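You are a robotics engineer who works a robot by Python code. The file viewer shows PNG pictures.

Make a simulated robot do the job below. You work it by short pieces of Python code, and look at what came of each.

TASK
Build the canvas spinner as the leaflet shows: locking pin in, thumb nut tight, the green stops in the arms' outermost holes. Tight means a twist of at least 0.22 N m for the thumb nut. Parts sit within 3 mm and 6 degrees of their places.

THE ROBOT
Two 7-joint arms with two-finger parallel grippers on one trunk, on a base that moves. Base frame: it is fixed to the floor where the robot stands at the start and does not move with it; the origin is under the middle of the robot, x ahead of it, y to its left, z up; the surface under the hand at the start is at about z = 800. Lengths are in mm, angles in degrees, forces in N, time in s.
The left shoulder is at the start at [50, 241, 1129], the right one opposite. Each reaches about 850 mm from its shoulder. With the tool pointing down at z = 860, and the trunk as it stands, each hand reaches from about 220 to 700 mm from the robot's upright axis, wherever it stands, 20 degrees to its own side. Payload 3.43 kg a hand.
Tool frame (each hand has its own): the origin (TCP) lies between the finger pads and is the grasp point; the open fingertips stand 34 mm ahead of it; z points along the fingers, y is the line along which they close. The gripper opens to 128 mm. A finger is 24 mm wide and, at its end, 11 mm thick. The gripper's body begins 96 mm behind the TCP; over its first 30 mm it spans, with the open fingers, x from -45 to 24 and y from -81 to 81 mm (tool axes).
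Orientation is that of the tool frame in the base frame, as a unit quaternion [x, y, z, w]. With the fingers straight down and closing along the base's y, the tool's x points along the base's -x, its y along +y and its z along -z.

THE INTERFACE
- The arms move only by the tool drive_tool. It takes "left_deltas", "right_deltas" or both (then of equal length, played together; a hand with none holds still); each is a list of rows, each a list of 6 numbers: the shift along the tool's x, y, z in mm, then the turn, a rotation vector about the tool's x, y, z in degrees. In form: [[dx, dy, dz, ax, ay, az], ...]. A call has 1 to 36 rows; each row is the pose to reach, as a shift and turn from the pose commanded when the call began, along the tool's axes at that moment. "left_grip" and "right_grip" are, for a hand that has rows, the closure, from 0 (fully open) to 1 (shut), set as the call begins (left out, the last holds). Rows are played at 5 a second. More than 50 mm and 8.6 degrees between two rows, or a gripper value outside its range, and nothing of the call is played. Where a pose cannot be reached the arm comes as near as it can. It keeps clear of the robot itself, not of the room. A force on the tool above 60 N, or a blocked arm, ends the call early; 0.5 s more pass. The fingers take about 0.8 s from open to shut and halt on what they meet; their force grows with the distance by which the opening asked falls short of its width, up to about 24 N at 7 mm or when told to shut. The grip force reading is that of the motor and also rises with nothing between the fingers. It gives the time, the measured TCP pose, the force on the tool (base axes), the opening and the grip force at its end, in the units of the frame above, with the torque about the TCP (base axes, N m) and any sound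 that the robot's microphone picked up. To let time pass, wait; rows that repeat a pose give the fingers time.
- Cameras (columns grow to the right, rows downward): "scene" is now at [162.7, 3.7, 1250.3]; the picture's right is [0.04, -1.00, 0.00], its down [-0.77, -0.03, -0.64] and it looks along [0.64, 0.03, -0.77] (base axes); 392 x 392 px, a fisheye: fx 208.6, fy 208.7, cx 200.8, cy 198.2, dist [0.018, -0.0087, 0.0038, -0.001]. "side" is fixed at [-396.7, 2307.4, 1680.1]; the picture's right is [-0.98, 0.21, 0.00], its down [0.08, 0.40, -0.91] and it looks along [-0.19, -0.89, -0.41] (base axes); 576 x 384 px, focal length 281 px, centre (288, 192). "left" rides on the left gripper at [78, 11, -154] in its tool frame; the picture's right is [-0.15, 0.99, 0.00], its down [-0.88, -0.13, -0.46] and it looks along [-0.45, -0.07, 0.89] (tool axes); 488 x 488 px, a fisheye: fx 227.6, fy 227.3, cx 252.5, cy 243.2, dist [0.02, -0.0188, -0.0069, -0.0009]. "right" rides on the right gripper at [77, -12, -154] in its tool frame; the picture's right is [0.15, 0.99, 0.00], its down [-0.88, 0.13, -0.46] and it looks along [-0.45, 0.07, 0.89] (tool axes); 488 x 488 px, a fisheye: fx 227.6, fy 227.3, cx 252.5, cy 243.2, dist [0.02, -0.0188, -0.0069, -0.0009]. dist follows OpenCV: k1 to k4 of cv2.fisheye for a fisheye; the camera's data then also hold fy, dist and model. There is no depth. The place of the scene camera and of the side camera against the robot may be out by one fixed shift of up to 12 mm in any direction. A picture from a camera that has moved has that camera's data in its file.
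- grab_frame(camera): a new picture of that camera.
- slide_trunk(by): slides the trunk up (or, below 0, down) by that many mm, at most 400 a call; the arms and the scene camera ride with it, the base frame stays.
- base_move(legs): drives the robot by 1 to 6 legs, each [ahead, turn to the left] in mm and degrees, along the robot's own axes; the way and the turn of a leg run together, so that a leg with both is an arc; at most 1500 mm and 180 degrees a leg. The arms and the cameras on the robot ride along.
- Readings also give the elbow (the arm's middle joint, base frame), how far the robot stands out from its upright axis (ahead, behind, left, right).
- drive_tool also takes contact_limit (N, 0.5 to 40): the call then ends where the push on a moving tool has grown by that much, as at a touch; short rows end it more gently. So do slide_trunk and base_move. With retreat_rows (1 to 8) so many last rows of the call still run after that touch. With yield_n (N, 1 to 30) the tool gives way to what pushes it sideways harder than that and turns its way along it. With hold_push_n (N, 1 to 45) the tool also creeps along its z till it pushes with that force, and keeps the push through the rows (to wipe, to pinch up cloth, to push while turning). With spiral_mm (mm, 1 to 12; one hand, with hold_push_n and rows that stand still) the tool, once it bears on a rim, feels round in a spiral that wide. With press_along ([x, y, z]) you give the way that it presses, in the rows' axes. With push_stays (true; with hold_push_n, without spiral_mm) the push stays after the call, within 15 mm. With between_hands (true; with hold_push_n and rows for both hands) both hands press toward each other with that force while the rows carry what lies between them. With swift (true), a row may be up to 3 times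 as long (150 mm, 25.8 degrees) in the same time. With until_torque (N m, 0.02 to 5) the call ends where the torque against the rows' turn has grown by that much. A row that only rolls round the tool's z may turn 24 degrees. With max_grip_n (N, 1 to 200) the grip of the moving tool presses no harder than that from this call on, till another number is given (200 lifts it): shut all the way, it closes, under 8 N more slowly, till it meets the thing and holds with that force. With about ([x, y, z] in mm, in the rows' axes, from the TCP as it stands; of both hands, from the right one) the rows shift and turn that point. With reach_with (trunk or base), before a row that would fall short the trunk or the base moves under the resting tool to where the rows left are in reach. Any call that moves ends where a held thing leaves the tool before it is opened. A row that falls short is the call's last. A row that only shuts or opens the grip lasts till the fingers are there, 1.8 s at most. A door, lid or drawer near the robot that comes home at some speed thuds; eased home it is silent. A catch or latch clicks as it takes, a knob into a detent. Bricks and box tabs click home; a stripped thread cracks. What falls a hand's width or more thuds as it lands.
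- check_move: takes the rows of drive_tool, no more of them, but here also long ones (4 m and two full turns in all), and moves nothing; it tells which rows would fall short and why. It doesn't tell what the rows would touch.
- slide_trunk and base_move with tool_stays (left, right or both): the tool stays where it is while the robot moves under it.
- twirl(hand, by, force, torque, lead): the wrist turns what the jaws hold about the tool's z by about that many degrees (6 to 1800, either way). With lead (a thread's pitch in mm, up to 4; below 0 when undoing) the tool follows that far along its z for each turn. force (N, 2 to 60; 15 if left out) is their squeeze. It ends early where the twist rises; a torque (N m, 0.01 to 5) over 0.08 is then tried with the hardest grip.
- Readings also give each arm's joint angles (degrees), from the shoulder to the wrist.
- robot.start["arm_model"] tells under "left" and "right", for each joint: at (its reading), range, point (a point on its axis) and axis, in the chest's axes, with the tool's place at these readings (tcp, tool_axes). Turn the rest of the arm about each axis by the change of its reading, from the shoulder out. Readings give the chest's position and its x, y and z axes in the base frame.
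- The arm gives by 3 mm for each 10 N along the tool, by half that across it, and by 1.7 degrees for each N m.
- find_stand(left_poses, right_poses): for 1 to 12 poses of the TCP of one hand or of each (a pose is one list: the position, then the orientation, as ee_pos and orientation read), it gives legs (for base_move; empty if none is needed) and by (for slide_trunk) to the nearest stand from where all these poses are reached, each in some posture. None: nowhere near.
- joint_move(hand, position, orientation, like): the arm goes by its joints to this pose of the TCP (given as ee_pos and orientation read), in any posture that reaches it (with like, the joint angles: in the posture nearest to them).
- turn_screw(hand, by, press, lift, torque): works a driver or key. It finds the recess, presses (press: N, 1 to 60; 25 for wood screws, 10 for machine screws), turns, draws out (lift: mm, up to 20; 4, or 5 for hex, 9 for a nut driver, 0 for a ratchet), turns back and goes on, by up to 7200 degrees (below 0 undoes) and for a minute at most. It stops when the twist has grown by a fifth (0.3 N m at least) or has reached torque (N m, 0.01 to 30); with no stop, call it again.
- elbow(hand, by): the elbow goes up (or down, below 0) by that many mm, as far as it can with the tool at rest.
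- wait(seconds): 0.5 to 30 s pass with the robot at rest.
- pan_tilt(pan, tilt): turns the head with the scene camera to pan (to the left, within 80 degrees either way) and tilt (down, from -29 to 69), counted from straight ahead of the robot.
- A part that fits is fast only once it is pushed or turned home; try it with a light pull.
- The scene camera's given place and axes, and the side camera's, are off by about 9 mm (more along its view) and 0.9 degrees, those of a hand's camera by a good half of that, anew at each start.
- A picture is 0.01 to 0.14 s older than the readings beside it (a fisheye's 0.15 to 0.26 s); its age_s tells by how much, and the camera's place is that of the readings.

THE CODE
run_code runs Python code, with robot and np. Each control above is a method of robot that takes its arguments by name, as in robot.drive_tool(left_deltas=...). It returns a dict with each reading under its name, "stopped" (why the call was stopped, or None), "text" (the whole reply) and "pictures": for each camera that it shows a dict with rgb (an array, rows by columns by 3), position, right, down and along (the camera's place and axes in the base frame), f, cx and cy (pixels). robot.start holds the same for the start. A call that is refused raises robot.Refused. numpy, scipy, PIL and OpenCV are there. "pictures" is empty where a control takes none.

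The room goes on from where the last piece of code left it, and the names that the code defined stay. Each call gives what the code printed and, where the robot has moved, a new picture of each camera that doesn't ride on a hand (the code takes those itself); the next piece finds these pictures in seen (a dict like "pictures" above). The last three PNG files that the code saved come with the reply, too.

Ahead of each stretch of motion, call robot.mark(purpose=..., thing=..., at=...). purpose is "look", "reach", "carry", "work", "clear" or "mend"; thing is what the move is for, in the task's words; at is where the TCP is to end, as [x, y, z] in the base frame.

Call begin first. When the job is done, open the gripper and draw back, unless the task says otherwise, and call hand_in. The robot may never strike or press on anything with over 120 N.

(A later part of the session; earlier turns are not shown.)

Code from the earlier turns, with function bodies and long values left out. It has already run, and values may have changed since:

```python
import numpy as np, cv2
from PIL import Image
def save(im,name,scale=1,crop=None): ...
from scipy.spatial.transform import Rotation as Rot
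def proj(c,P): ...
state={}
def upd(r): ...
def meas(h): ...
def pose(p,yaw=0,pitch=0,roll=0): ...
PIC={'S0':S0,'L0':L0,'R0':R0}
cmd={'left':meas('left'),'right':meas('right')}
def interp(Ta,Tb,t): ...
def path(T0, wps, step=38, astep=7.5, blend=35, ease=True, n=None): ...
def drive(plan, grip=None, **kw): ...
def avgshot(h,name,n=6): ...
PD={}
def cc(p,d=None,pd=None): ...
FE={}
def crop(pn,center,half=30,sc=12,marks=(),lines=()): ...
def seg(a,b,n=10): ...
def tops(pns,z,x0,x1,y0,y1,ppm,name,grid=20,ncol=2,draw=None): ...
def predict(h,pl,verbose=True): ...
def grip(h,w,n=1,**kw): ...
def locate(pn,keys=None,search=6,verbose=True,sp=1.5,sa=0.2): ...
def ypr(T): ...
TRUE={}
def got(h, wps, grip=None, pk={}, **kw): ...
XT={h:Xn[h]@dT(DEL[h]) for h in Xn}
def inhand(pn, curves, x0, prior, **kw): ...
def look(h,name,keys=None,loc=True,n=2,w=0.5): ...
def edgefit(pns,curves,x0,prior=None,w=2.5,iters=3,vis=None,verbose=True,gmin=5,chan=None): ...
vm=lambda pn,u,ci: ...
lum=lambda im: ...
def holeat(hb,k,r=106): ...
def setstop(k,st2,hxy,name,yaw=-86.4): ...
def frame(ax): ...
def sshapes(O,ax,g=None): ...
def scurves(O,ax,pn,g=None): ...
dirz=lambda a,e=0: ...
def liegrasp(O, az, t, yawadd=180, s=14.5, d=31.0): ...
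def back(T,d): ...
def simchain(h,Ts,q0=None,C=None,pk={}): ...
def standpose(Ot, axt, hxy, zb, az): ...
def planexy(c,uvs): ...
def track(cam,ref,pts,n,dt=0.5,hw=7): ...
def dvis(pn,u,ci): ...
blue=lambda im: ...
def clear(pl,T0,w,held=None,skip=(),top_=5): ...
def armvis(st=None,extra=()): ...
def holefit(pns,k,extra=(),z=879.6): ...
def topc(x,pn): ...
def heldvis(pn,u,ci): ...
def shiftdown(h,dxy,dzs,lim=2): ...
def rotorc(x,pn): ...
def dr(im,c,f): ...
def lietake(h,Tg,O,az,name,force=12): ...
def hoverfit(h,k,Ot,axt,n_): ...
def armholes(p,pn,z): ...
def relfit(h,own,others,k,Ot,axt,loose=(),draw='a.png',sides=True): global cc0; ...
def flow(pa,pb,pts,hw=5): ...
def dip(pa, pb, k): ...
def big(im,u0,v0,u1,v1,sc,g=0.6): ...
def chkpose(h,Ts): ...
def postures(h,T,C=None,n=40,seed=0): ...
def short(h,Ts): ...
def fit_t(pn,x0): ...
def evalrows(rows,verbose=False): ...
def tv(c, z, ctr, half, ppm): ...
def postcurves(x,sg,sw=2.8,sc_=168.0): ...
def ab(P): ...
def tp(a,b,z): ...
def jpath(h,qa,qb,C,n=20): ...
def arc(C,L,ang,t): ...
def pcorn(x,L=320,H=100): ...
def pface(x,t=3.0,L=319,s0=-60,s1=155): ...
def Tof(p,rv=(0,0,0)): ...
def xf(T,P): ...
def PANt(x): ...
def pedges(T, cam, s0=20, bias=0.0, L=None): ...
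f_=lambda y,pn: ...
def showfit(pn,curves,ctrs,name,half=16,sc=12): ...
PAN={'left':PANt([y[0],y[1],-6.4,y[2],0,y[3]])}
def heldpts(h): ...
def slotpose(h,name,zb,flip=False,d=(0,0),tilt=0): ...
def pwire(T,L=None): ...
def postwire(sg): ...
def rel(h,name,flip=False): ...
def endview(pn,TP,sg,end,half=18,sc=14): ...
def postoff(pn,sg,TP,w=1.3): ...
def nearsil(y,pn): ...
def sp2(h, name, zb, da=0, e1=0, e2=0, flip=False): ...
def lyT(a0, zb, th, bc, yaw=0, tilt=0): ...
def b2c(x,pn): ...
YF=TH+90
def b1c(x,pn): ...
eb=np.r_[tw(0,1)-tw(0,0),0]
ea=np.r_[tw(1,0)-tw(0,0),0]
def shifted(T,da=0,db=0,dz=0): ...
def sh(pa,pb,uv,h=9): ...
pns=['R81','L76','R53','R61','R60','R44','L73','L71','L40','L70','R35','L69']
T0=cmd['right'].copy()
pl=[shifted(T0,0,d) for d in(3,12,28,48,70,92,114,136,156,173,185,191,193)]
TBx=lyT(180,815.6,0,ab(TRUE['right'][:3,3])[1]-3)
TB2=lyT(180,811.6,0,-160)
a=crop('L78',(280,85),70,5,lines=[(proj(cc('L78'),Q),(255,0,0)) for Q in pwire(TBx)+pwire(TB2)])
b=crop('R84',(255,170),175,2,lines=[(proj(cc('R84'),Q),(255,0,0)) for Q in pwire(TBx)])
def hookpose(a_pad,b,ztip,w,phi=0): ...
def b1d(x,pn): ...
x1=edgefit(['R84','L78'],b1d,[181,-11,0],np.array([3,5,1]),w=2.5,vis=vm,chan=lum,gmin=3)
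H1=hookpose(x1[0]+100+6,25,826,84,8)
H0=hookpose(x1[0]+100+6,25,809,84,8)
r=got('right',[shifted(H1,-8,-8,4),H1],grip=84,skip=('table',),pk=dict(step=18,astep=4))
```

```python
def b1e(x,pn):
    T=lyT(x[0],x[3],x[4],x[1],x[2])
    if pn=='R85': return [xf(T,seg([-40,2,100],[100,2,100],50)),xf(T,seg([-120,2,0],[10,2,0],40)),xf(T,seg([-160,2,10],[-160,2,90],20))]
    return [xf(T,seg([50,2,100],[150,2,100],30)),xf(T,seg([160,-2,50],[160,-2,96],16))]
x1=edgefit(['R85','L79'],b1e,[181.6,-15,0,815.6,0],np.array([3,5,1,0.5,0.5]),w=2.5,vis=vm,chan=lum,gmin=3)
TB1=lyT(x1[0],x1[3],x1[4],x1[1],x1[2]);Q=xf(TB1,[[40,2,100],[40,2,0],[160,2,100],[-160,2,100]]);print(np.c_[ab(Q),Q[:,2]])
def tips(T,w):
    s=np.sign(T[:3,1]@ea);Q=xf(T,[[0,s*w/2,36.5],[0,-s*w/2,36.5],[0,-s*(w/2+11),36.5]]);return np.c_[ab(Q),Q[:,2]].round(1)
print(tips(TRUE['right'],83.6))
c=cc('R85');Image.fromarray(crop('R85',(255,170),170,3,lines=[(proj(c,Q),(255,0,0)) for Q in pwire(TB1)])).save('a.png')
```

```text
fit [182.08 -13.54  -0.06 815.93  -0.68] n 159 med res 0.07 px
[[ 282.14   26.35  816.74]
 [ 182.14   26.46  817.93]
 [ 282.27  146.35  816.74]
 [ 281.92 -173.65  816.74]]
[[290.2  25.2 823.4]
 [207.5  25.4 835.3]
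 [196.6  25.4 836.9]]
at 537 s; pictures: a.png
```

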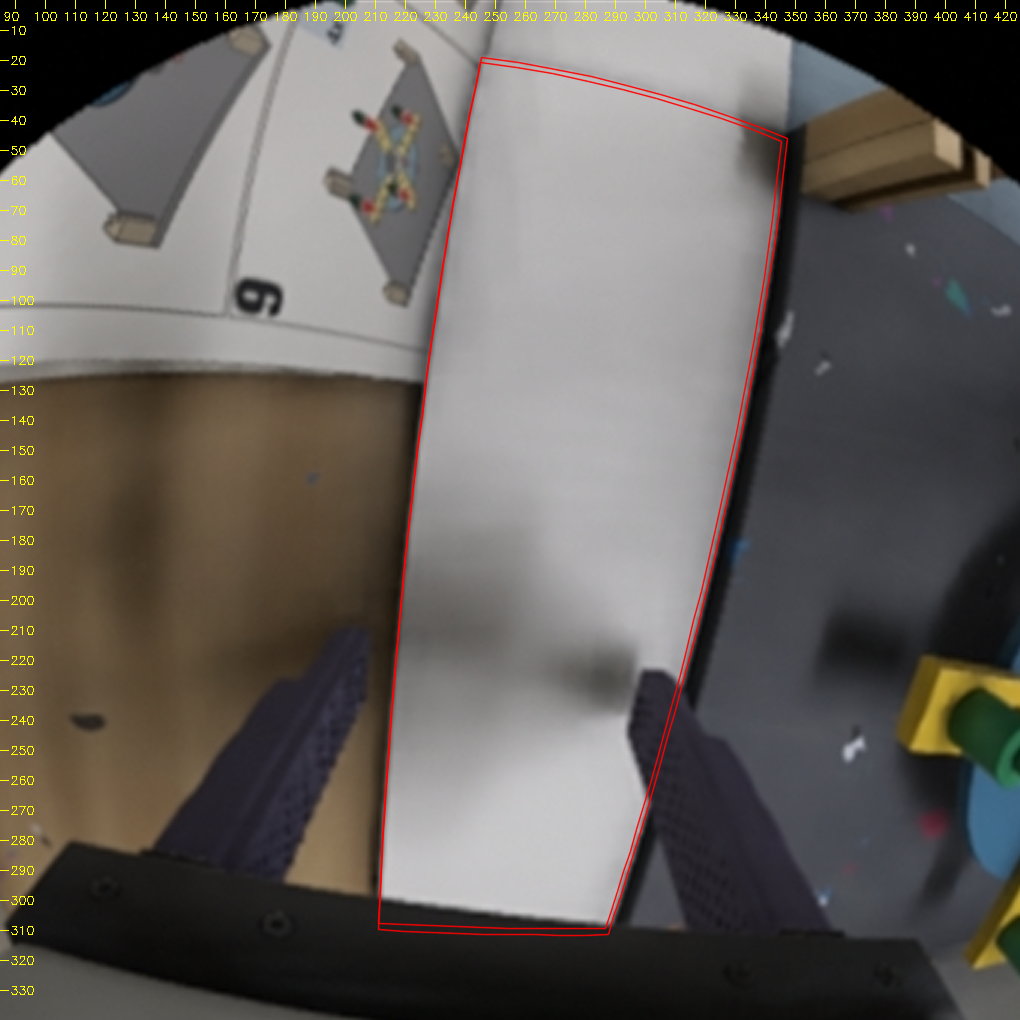

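```python
cmd['right']=TRUE['right'].copy();T0=cmd['right'].copy()
pl=[shifted(T0,da,0,dz) for da,dz in((-1,-5),(-2,-10),(-3,-14),(-5,-15),(-7,-15),(-9,-15),(-10.5,-15),(-12,-15),(-13.5,-15))]
r=drive({'right':pl},contact_limit=2.5)
look('right','R86');print(tips(TRUE['right'],state['right_opening']))
x1=edgefit(['R86'],lambda x,pn:b1e(x,'R85'),[180.5,-13.5,0,815.6,0],np.array([3,5,1,0.5,0.5]),w=2.5,vis=vm,chan=lum,gmin=3)
TB1=lyT(x1[0],x1[3],x1[4],x1[1],x1[2])
c=cc('R86');Image.fromarray(crop('R86',(255,170),170,3,lines=[(proj(c,Q),(255,0,0)) for Q in pwire(TB1)])).save('a.png')
```

```text
[right off target by 1.9 mm 0.1 deg]
t=539.1 stopped=stopped in row 9 (right hand): the force on the tool changed by as much as was asked; the commanded pose now lies on the row's line, as far along as the tool got
 right pos [741.6, 60.7, 850.6] F [2.2, 0.7, -0.3] Tq [0.04, -0.02, 0.02] open 84.0 gf 0.1 q [81.3, 21.4, -75.6, 40.2, 80.6, -97.9, -57.4] elbow [520.2, -96.9, 1084.3]
 right joints allow a turn about the tool's z of: [230.0, -110.0]
 stopped in row 9 (right hand): the force on the tool changed by as much as was asked; the commanded pose now lies on the row's line, as far along as the tool got
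 wait: F [0.9, -0.2, 0.4] Tq [0.01, -0.04, 0.02] open 84.0 gf 0.6 []
R86 n 6 med 0.14 max 0.37 delta [-1.24 -1.46 -0.95 -0.08 -0.03 -0.19] true-read at tip [ 1.7  -1.12  0.07]
 true [743.47  59.18 851.44] ypr [93.44  0.01  8.15] read [741.6  60.7 850.6]
[[279.6  25.3 809.4]
 [196.5  25.5 821.3]
 [185.6  25.5 822.8]]
fit [180.44 -13.7    0.03 815.88  -0.1 ] n 97 med res 0.07 px
at 540 s; pictures: scene, side, a.png
```

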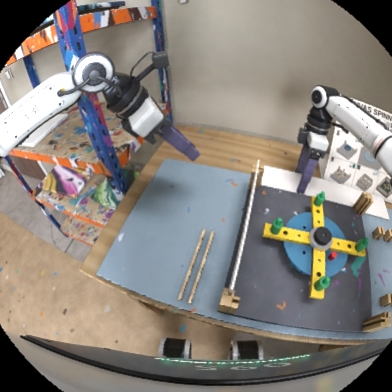

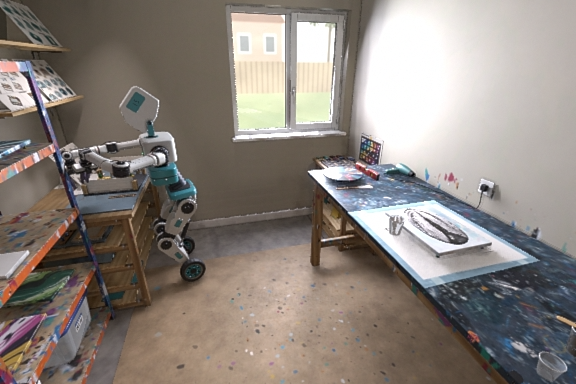

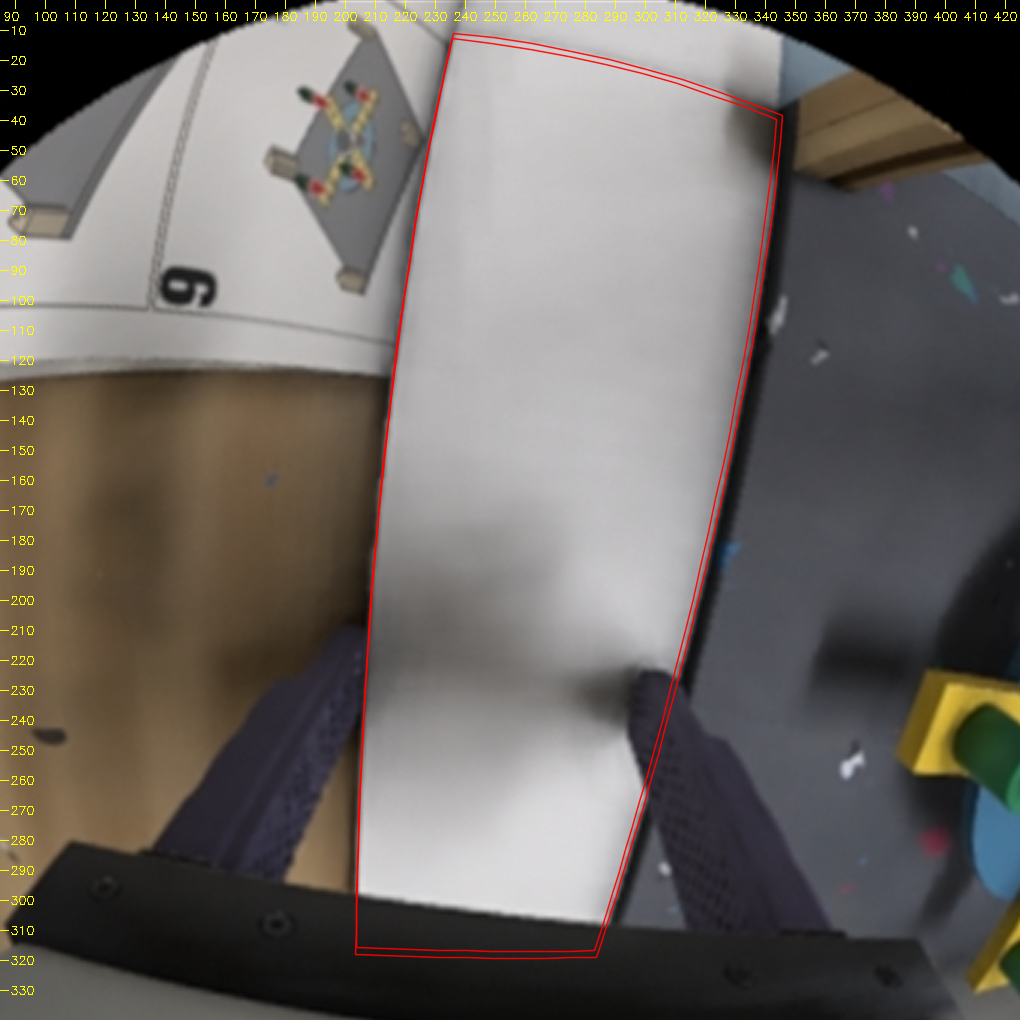

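```python
def arcd(th): return 4*np.sin(np.radians(th))+100*np.cos(np.radians(th))-100,100*np.sin(np.radians(th))
cmd['right']=meas('right');T0=cmd['right'].copy();TC=TRUE['right'].copy()
pl=[shifted(T0,arcd(t)[0],0,arcd(t)[1]) for t in(0,0,0,1.5,4,7.5,12,17,22,27,31,34,35)]
pa=[float(v) for v in T0[:3,:3].T@(-ea)];print(pa,chkpose('right',pl))
r=drive({'right':pl},hold_push_n=3.5,press_along=pa)
look('right','R87');print(tips(TRUE['right'],state['right_opening']))
avgshot('left','L80',3);PD['L80']=PD['L76'];save(PIC['L80'],'b.png',5,(200,10,380,160));save(PIC['R87'],'a.png',2)
```

```text
[0.0002539978753053367, 0.9897785731529153, 0.14261245251540638] every row is in reach
 [right off target by 1.7 mm 0.0 deg]
t=542.7 stopped=None
 right pos [727.5, 59.5, 907.6] F [0.3, 0.4, 0.5] Tq [0.01, -0.06, 0.05] open 84.0 gf 0.5 q [85.0, 25.1, -73.1, 49.0, 81.8, -104.6, -52.1] elbow [519.9, -116.2, 1104.4]
 right joints allow a turn about the tool's z of: [220.0, -120.0]
 wait: F [0.2, 0.5, -0.3] Tq [0.03, -0.04, 0.0] open 83.9 gf 0.0 []
R87 n 10 med 0.15 max 0.32 delta [ 0.24 -1.76 -0.64 -0.04  0.11 -0.16] true-read at tip [-0.28 -1.81 -0.12]
 true [729.2   58.14 908.05] ypr [93.49 -0.04  8.31] read [727.7  59.5 907.5]
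[[265.2  25.1 865.9]
 [182.2  25.3 878. ]
 [171.3  25.3 879.6]]
at 543 s; pictures: scene, side, b.png, a.png
```

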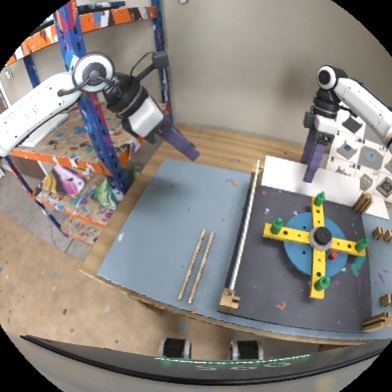

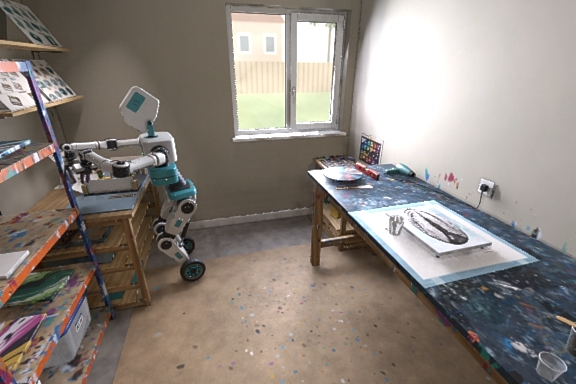

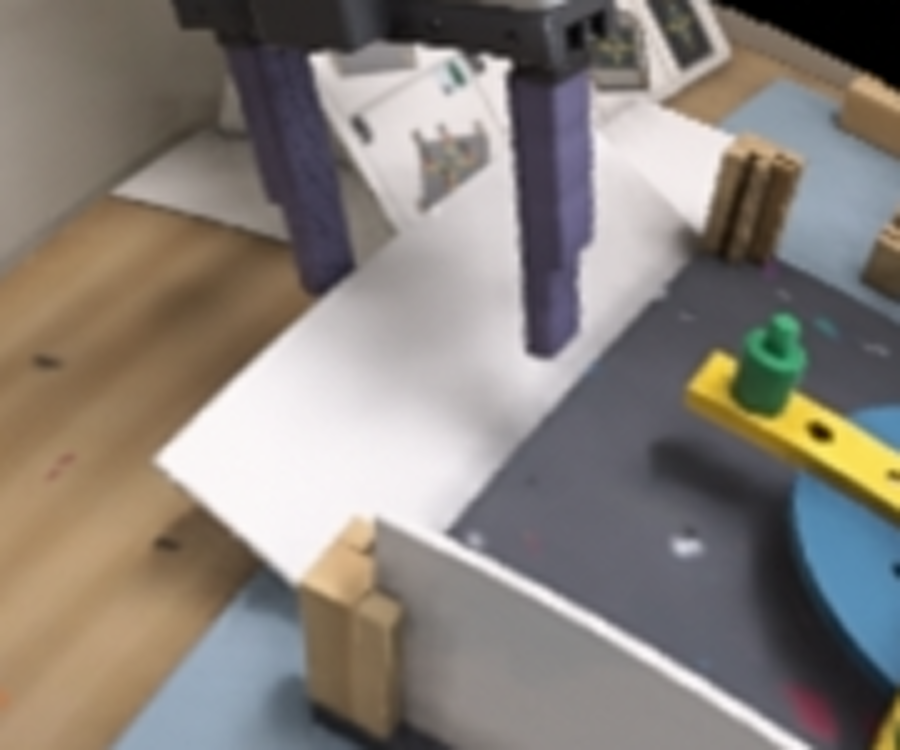

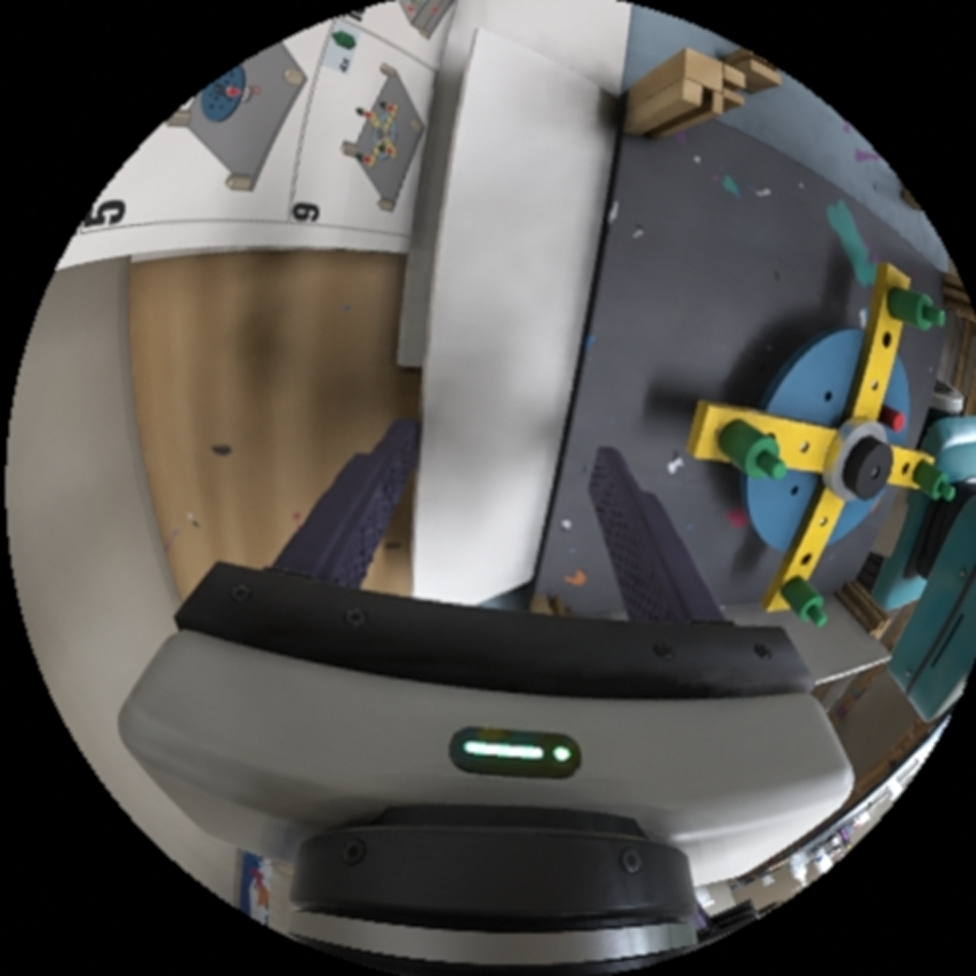

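```python
def hingeT(th,bc,z0=813.6,a0=180.3,yaw=0,tilt=0):
    t=np.radians(th);return lyT(a0+2*np.sin(t),z0+2*np.cos(t),th,bc,yaw,tilt)
def b1f(x,pn):
    T=hingeT(x[0],x[1],a0=x[2],yaw=x[3],tilt=x[4])
    if pn[0]=='R': return [xf(T,seg([-150,-2,100],[130,-2,100],70)),xf(T,seg([-120,2,0],[120,2,0],50)),xf(T,seg([-160,2,30],[-160,2,90],20))]
    return [xf(T,seg([70,2,100],[155,2,100],30)),xf(T,seg([160,-2,50],[160,-2,96],16))]
x3=edgefit(['R87','L80'],b1f,[34,-13.7,180.3,0,0],np.array([5,3,1,0.5,0.5]),w=2.5,vis=vm,chan=lum,gmin=3)
TB1=hingeT(x3[0],x3[1],a0=x3[2],yaw=x3[3],tilt=x3[4]);Q=xf(TB1,[[39,-2,100],[39,2,100]]);print(np.c_[ab(Q),Q[:,2]])
print('corner in tool',xf(np.linalg.inv(TRUE['right']),Q))
a=crop('L80',(270,80),60,5,lines=[(proj(cc('L80'),Q),(255,0,0)) for Q in pwire(TB1)])
b=crop('R87',(240,160),150,2,lines=[(proj(cc('R87'),Q),(255,0,0)) for Q in pwire(TB1)])
c_=crop('R87',(208,215),20,15,lines=[(proj(cc('R87'),Q),(255,0,0)) for Q in pwire(TB1)])
Image.fromarray(np.hstack([a,b,c_])).save('a.png')
```

```text
fit [ 34.94 -15.37 180.06   0.26  -0.63] n 157 med res 0.10 px
[[264.15  24.61 870.44]
 [261.86  24.63 873.72]]
corner in tool [[  0.52 -40.28  32.13]
 [  0.5  -37.53  29.22]]
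at 543 s; pictures: a.png
```

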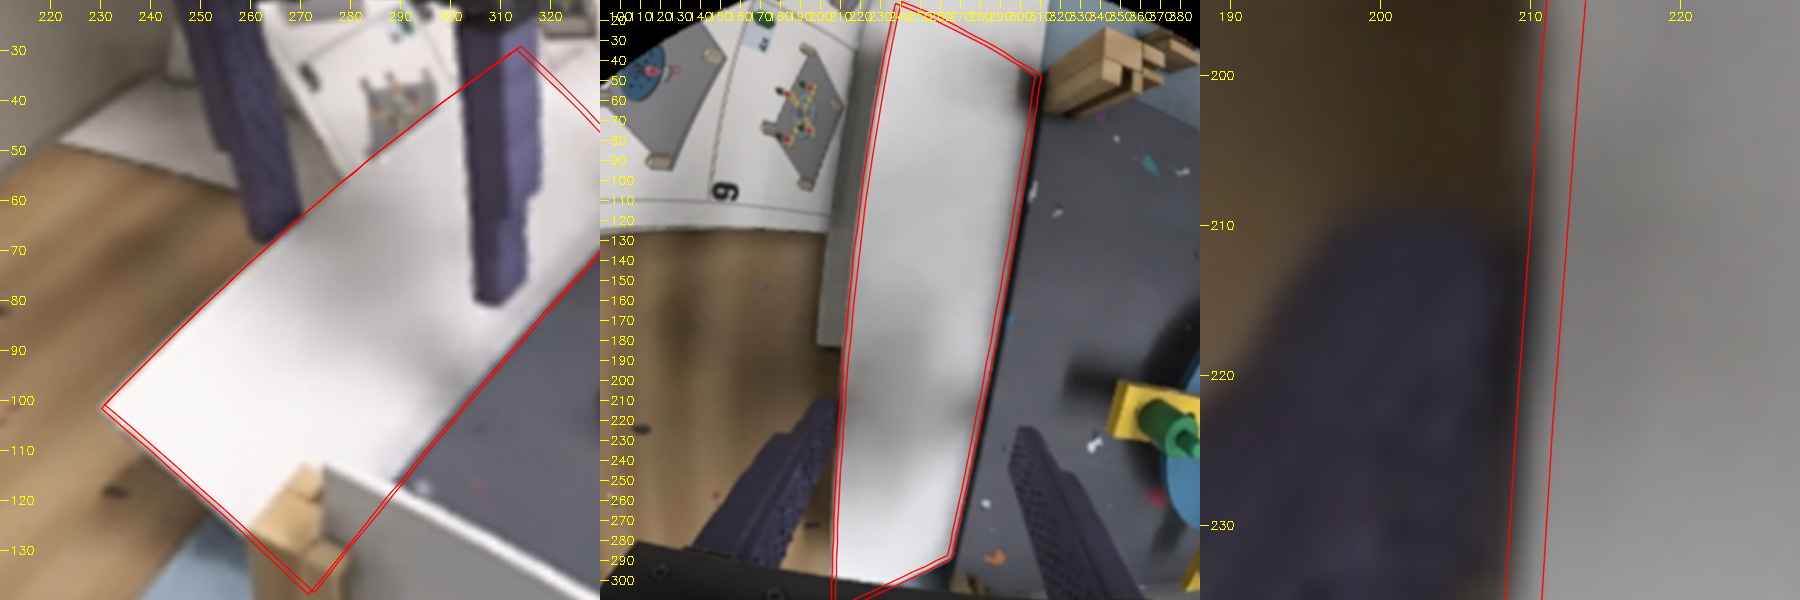

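```python
def pivpose(th,ov,phi,b,z0=813.6,w=84,a0=180.3):
    t=np.radians(th);p=np.radians(phi)
    return hookpose(a0+4*np.sin(t)+100*np.cos(t)-ov*np.sin(p),b,z0+100*np.sin(t)-ov*np.cos(p),w,phi)
print(tips(pivpose(34.3,4,8.3,25),84))
cmd['right']=TRUE['right'].copy()
pl=[pivpose(t,ov,ph,25) for t,ov,ph in((36,4.2,8.2),(39.5,4.4,8),(43,4.6,7.6),(47,5,7),(51,6,6),(55,7.5,4.5),(59,9.2,2.8),(62.5,10.8,1.2),(65,11.8,0.2),(65.7,12,0))]
print(tips(pl[-1],84),ab(pl[-1][:3,3]));clear(pl,cmd['right'],84,skip=('table',));print(chkpose('right',pl))
r=drive({'right':pl},contact_limit=7)
look('right','R88');print(tips(TRUE['right'],state['right_opening']),ab(TRUE['right'][:3,3]))
avgshot('left','L81',3);PD['L81']=PD['L76'];save(PIC['L81'],'b.png',5,(200,10,380,160));save(PIC['R88'],'a.png',2)
```

```text
[[264.6  25.  866. ]
 [181.5  25.  878.1]
 [170.6  25.  879.7]]
[[225.1  25.  892.7]
 [141.1  25.  892.7]
 [130.1  25.  892.7]] [183.1  25. ]
 clearance: armFar 14@0.90, pstop0 14@0.90, plate 53@0.00, disc 54@0.90, leaflet 85@0.00
every row is in reach
t=546.0 stopped=None
 right pos [681.7, 54.1, 928.5] F [0.8, -0.4, 0.4] Tq [0.03, -0.04, 0.0] open 84.0 gf 0.2 q [82.5, 37.4, -70.1, 79.3, 81.1, -103.5, -35.6] elbow [510.4, -182.0, 1095.3]
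 right joints allow a turn about the tool's z of: [210.0, -130.0]
 wait: F [0.5, -0.6, 1.4] Tq [0.01, -0.02, -0.01] open 84.0 gf 0.2 []
R88 n 12 med 0.17 max 0.37 delta [ 0.31 -1.34  0.49 -0.03  0.04 -0.06] true-read at tip [-0.25 -0.93 -1.01]
 true [683.22  54.46 929.68] ypr [93.61  0.3  -0.07] read [681.6  54.  928.5]
[[224.9  24.6 893.2]
 [140.9  24.6 893.1]
 [129.9  24.6 893.1]] [182.82  24.43]
at 546 s; pictures: scene, side, b.png, a.png
```

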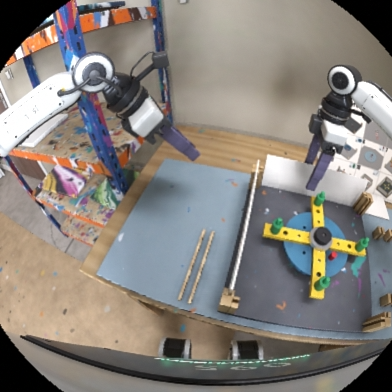

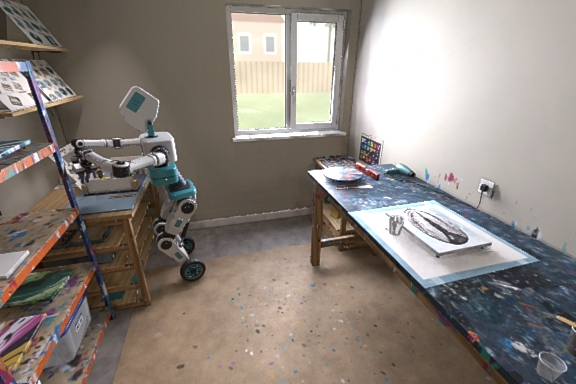

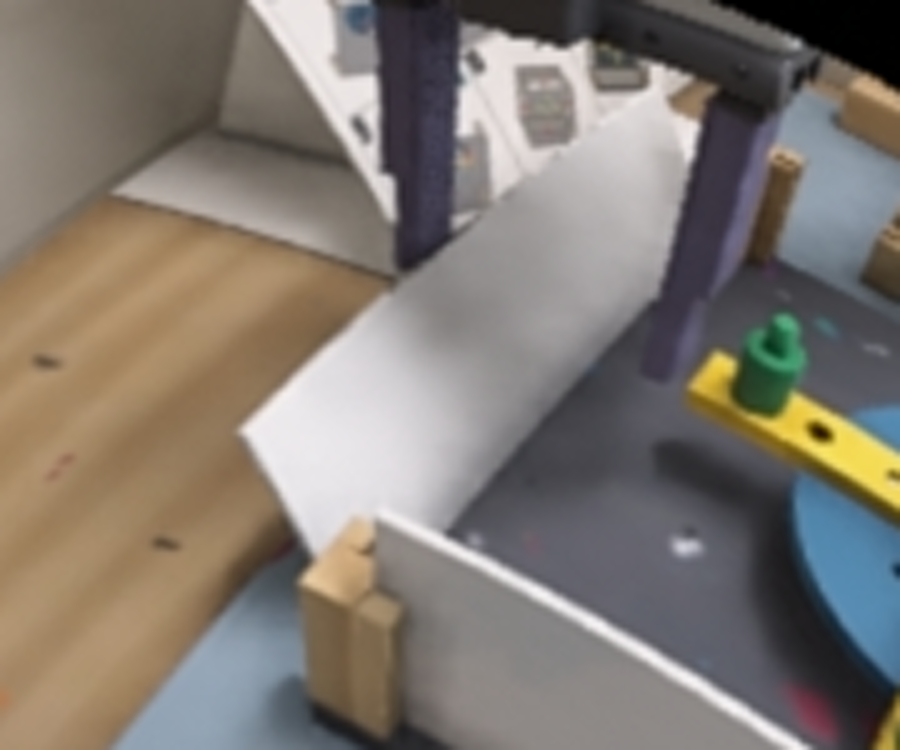

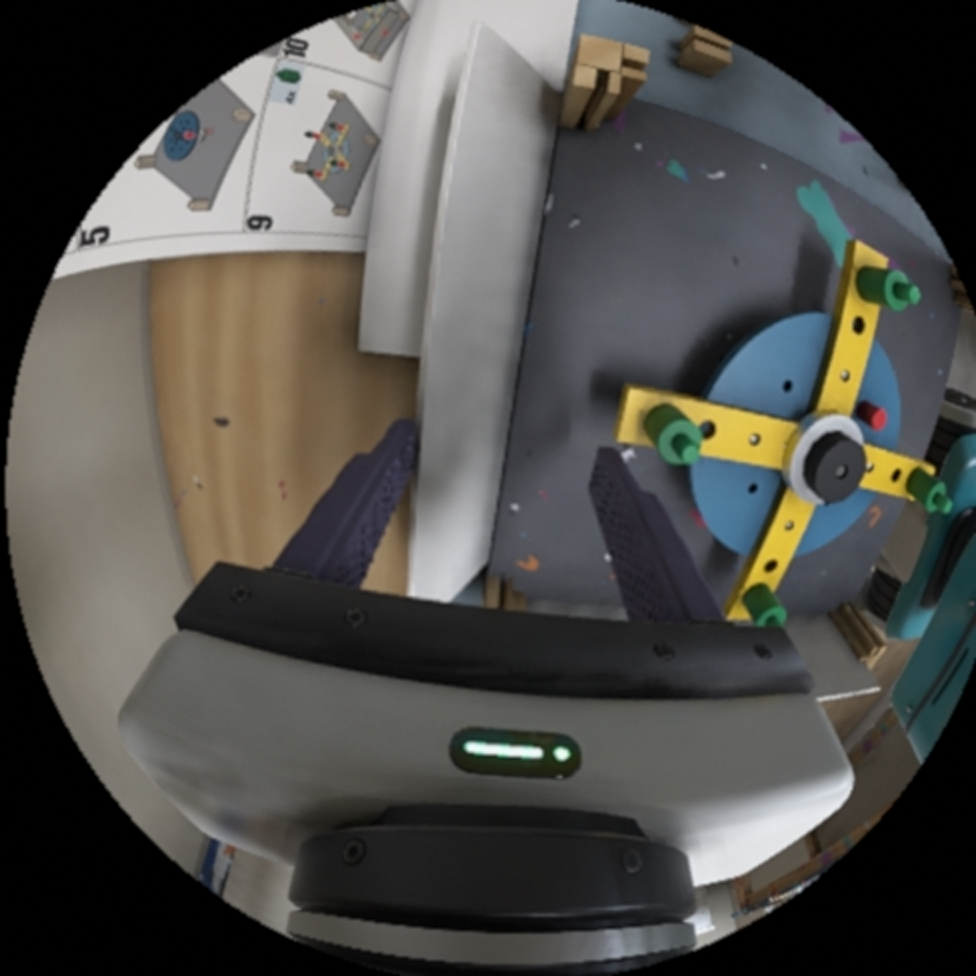

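```python
r=grip('right',11,max_grip_n=5)
TRUE['right']=TRUE['right'].copy()
GB=pose(tp(183.2,-14.5,907.2),YF)
r=got('right',[GB],skip=('table',),pk=dict(step=14))
look('right','R89');print(ab(TRUE['right'][:3,3]))
avgshot('left','L82',3);PD['L82']=PD['L76'];save(PIC['L82'],'b.png',5,(200,10,380,160));save(PIC['R89'],'a.png',2)
```

```text
t=551.8 stopped=None
 right pos [681.7, 55.8, 930.6] F [-0.5, 0.5, -0.8] Tq [-0.02, -0.01, -0.03] open 11.5 gf 0.2 q [82.5, 37.3, -70.1, 79.2, 81.1, -103.5, -35.6] elbow [509.6, -186.3, 1098.1]
 right joints allow a turn about the tool's z of: [210.0, -130.0]
 pred right end q [  80.   43.  -70.   81.   81. -101.  -39.] elbow [ 498. -212. 1088.] min margin 12 max err 0.2 min wall gap 332 rows 5
 clearance: armFar 37@0.86, pstop0 42@0.29, plate 44@0.86, disc 84@0.86, leaflet 110@0.86
t=553.2 stopped=None
 right pos [686.0, 17.5, 906.6] F [-0.4, -0.6, 0.7] Tq [-0.04, 0.0, 0.01] open 11.5 gf 0.1 q [79.3, 43.1, -69.9, 82.4, 80.1, -101.4, -38.5] elbow [499.3, -210.8, 1085.8]
 right joints allow a turn about the tool's z of: [210.0, -130.0]
 wait: F [0.7, 0.2, 0.4] Tq [0.01, 0.01, 0.02] open 11.5 gf 0.1 []
R89 n 8 med 0.13 max 0.33 delta [-1.01 -1.89 -0.66  0.08  0.02 -0.03] true-read at tip [ 1.39 -2.01 -0.37]
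 true [685.75  16.36 906.31] ypr [93.47 -0.3  -0.27] read [685.9  17.7 906.6]
[182.94 -13.75]
at 554 s; pictures: scene, side, b.png, a.png
```

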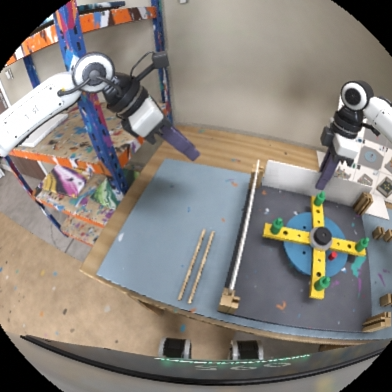

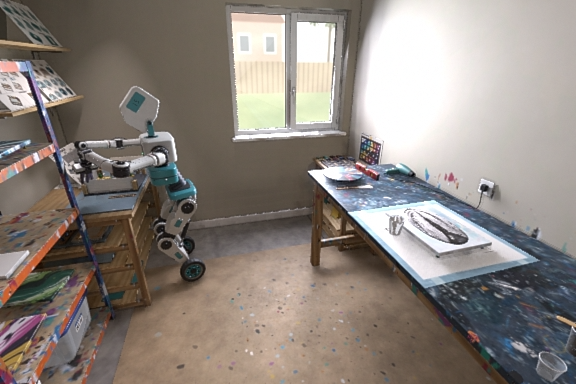

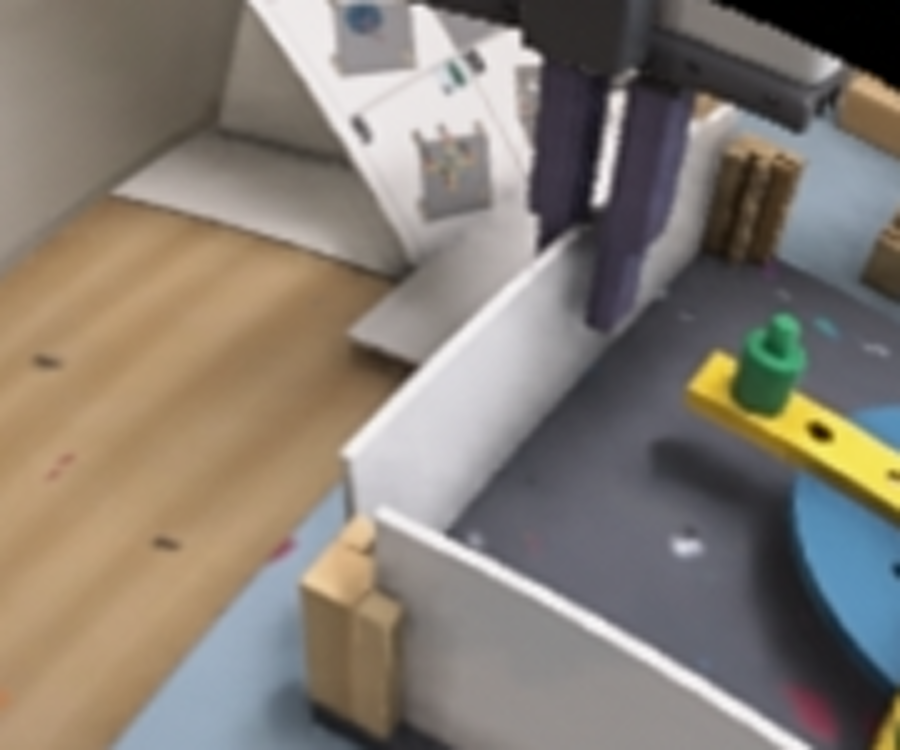

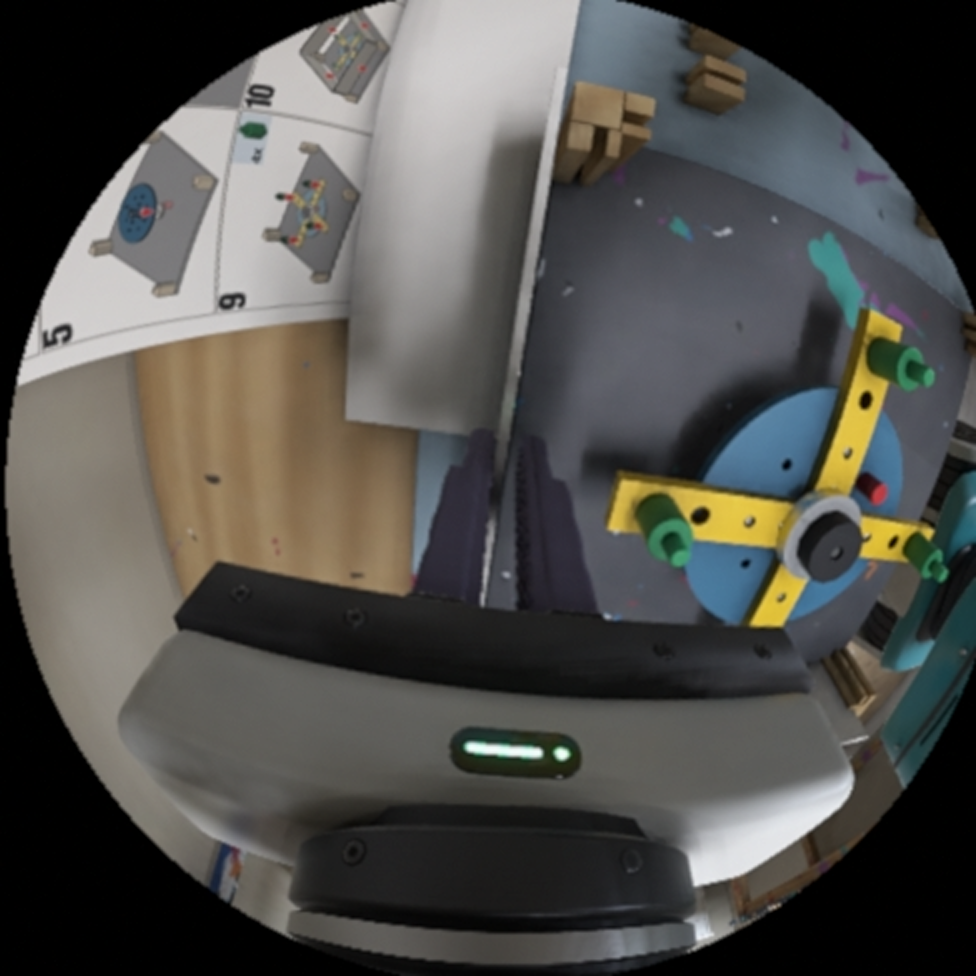

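```python
cmd['right']=meas('right')
r=drive({'right':[shifted(cmd['right'],1.2,0,0)]*5},{'right':1.0},max_grip_n=20)
look('right','R90');print(ab(TRUE['right'][:3,3]))
avgshot('left','L83',3);PD['L83']=PD['L76'].copy();locate('L83',search=4);avgshot('scene','S37',6);locate('S37',search=5)
camR_=XT['right'][:3,3];print(camR_)
zt=TRUE['right'][2,3]-913.6
yR=inhand('R90',lambda y,pn:pedges(PANt([y[0],y[1],zt,y[2],0,y[3]]),camR_,bias=y[4])[:4],[0,0,0,0,0],np.array([3,1,1,1,0.15]),w=2,chan=lum,gmin=2)
showfit('R90t',pedges(PANt([yR[0],yR[1],zt,yR[2],0,yR[3]]),camR_,bias=yR[4]),[[155,0,-6],[159,0,85],[80,0,-6],[25,0,-6]],'a.png');
PAN['right']=PANt([yR[0],yR[1],zt,yR[2],0,yR[3]]);TP=TRUE['right']@PAN['right']
a=crop('L83',(305,75),50,7,lines=[(proj(cc('L83'),Q),(255,0,0)) for Q in pwire(TP)])
b=crop('S37',(320,180),70,5,lines=[(proj(cc('S37'),Q),(255,0,0)) for Q in pwire(TP)])
Image.fromarray(np.hstack([a,b])).save('b.png')
```

```text
t=554.8 stopped=None
 right pos [686.1, 17.3, 907.0] F [-0.5, 0.6, 0.4] Tq [0.02, 0.01, 0.02] open 3.3 gf 23.7 q [79.4, 42.8, -69.9, 81.7, 80.1, -101.5, -38.9] elbow [498.6, -210.4, 1088.6]
 right joints allow a turn about the tool's z of: [210.0, -130.0]
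 wait: F [0.4, -0.6, 0.2] Tq [-0.01, -0.01, 0.0] open 3.3 gf 23.6 []
R90 n 7 med 0.14 max 0.31 delta [ 0.48 -2.21 -1.76  0.02  0.09 -0.15] true-read at tip [-0.19 -2.93  0.53]
 true [687.78  16.69 907.26] ypr [93.51 -0.07 -0.17] read [686.1  17.5 907. ]
[185.   -13.56]
L83 n 7 med 0.16 max 0.19 delta [ 1.53  0.91  0.55  0.03  0.03 -0.03] true-read at tip [-1.68 -0.39 -0.78]
S37 n 21 med 0.12 max 0.40 delta [ 0.31 -0.32  1.72  0.04 -0.15 -0.02] true-read at tip [ 1.83  1.49 -1.49]
[  82.43   -9.16 -161.44]
fit [ 2.05  0.3   0.33 -0.   -0.12] n 119 med res 0.07 px
at 555 s; pictures: scene, side, a.png, b.png
```

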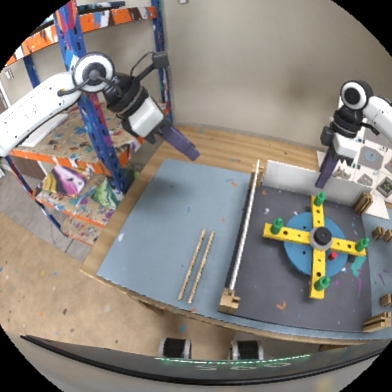

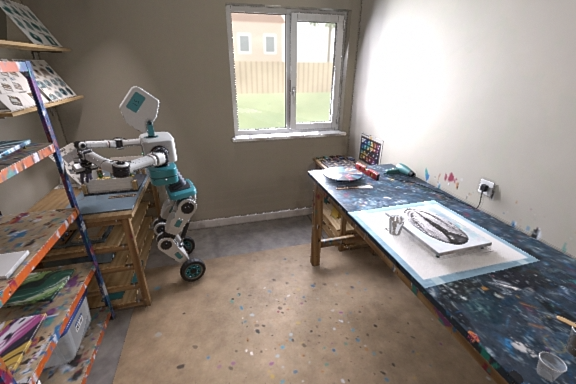

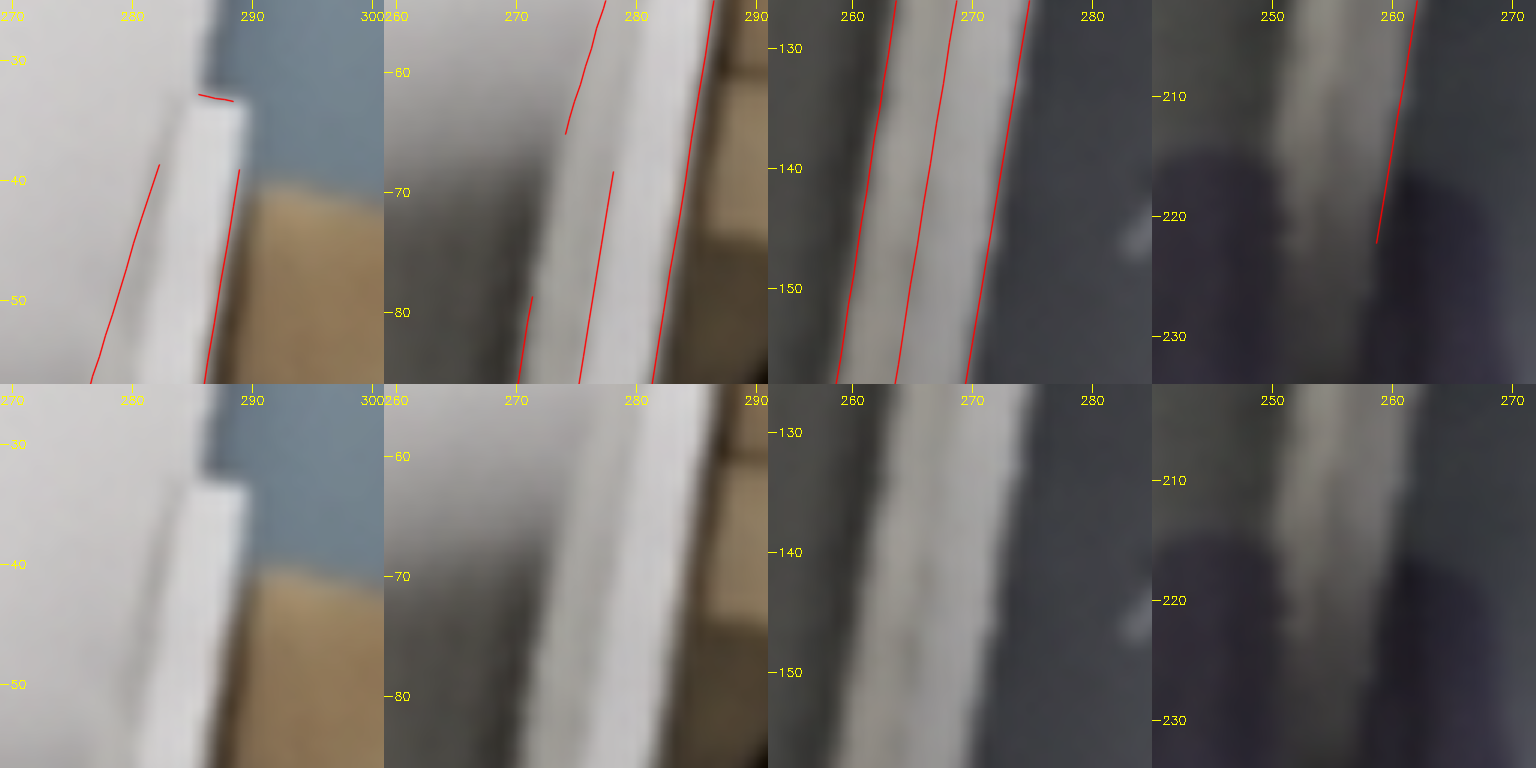

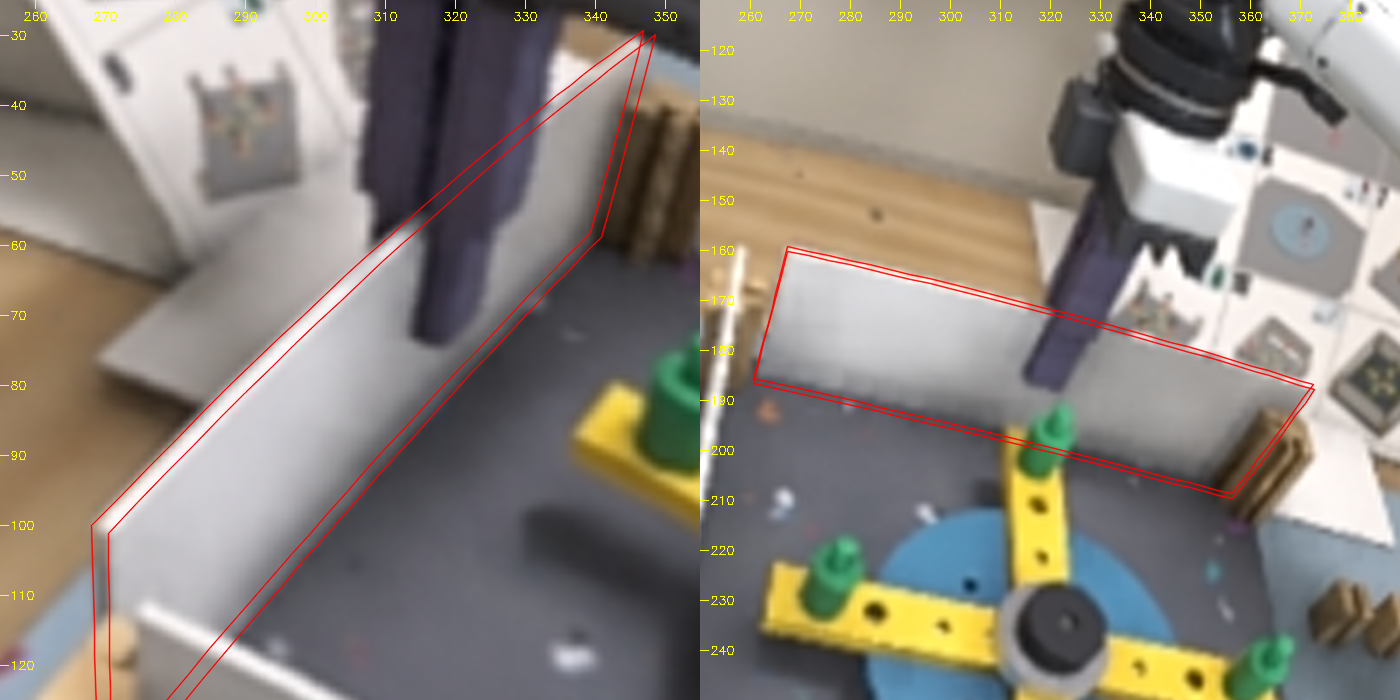

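```python
HS=sp2('right','right',899.5);print(HS[:3,3],ypr(HS))
A=shifted(TRUE['right'],4,0,128)
B=sp2('right','right',946);M=interp(A,B,0.5);M[2,3]+=3
simchain('right',[meas('right'),A,M,B,HS])
robot.mark(purpose='carry',thing='first recovered white panel',at=list(map(float,sp2('right','right',827.5)[:3,3])))
r=got('right',[A,M,B,HS],held=heldpts('right'),skip=('table',),pk=dict(blend=28,step=34,astep=7),dry=True)
pl=path(TRUE['right'],[A,M,B,HS],blend=28,step=34,astep=7);clear(pl[3:-2],pl[2],4,heldpts('right'),skip=('table',),top_=8)
```

```text
[ 511.17 -148.72  993.16] [-176.32   -0.      0.33]
  -> [ 692.   17. 1035.] q [  96.   39.  -72.   73.   88. -112.  -41.] elbow [ 506. -191. 1158.] err 0.2 margin 3
  -> [ 601.  -66. 1040.] q [ 100.   61.  -74.  101.  100. -113.  -78.] elbow [ 449. -295. 1157.] err 0.2 margin 2
  -> [ 511. -149. 1040.] q [ 122.   83.  -93.  120.  109. -113. -125.] elbow [ 354. -373. 1154.] err 0.2 margin 2
  -> [ 511. -149.  993.] q [ 118.   86.  -96.  124.  103. -107. -126.] elbow [ 342. -380. 1140.] err 0.2 margin 4
 pred right end q [ 107.   86.  -85.  124.  103. -107. -126.] elbow [ 343. -379. 1137.] min margin 2 max err 0.3 min wall gap 175 rows 19
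 clearance: post+1-1 2@0.00, plate 3@0.00, post+1+1 6@0.00, post-1-1 6@0.98, pstop0 24@0.43
NOT MOVED: every row is in reach
 clearance: post+1-1 11@0.00, post+1+1 12@0.00, pstop0 24@0.32, pstop3 26@0.77, slotL 30@0.11, nut 41@0.50, post-1-1 44@0.98, pstop2 46@0.68
at 555 s; pictures: scene, side
```

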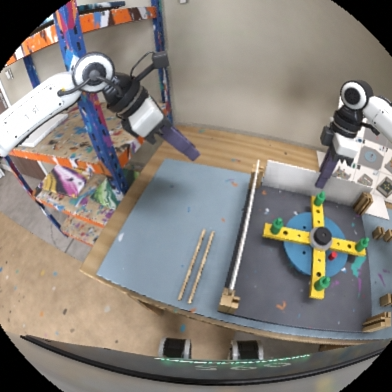

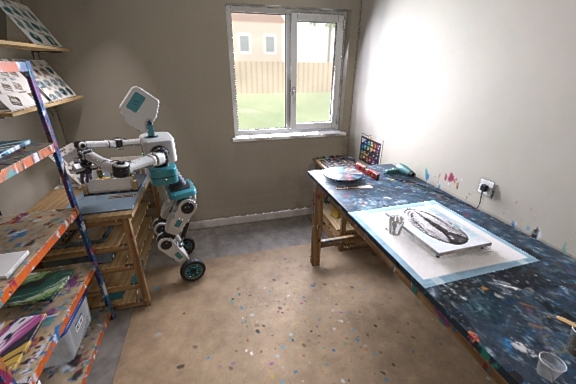

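```python
r=got('right',[A,M,B,HS],held=heldpts('right'),skip=('table',),pk=dict(blend=28,step=34,astep=7),minc=1.5)
if r:
    robot.mark(purpose='look',thing='right slots',at=list(map(float,HS[:3,3])))
    r=robot.pan_tilt(pan=-42,tilt=56);upd(r)
    look('right','R91');save(PIC['R91'],'a.png',2)
    avgshot('scene','S38',6);locate('S38',search=7,sp=3,sa=0.5);save(PIC['S38'],'s.png',2.5)
    rel('right','right');TP=TRUE['right']@PAN['right']
    Image.fromarray(np.hstack([endview('R91',TP,(1,-1),1),endview('S38',TP,(-1,-1),-1)])).save('b.png')
```

```text
pred right end q [ 107.   86.  -85.  124.  103. -107. -126.] elbow [ 343. -379. 1137.] min margin 2 max err 0.3 min wall gap 175 rows 19
 clearance: post+1-1 2@0.00, plate 3@0.00, post+1+1 6@0.00, post-1-1 6@0.98, pstop0 24@0.43
t=559.5 stopped=None
 right pos [509.9, -149.2, 994.4] F [0.2, 0.2, -1.2] Tq [-0.01, 0.01, 0.0] open 3.3 gf 24.1 q [100.5, 86.1, -78.4, 124.0, 103.5, -108.5, -125.2] elbow [345.3, -376.3, 1134.1]
 right joints allow a turn about the tool's z of: [290.0, -40.0]
 wait: F [0.7, -0.5, -1.2] Tq [0.01, -0.02, 0.0] open 3.3 gf 23.8 []
R91 n 14 med 0.17 max 0.27 delta [ 0.8  -1.02 -1.03  0.04  0.14  0.01] true-read at tip [ 1.75 -0.99  0.38]
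 true [ 511.44 -149.13  994.99] ypr [-176.68    0.36    0.62] read [ 510.1 -148.8  994.7]
S38 n 12 med 0.13 max 0.31 delta [ 0.37  2.26 -2.7  -0.09 -0.09  0.06] true-read at tip [-3.53  2.04  0.4 ]
 in slot frame: +end [159.64  -1.91  72.81]  -end [-160.35    0.12   74.83]  top [  0.28  -0.41 173.82]
at 562 s; pictures: scene, side, a.png, s.png, b.png
```

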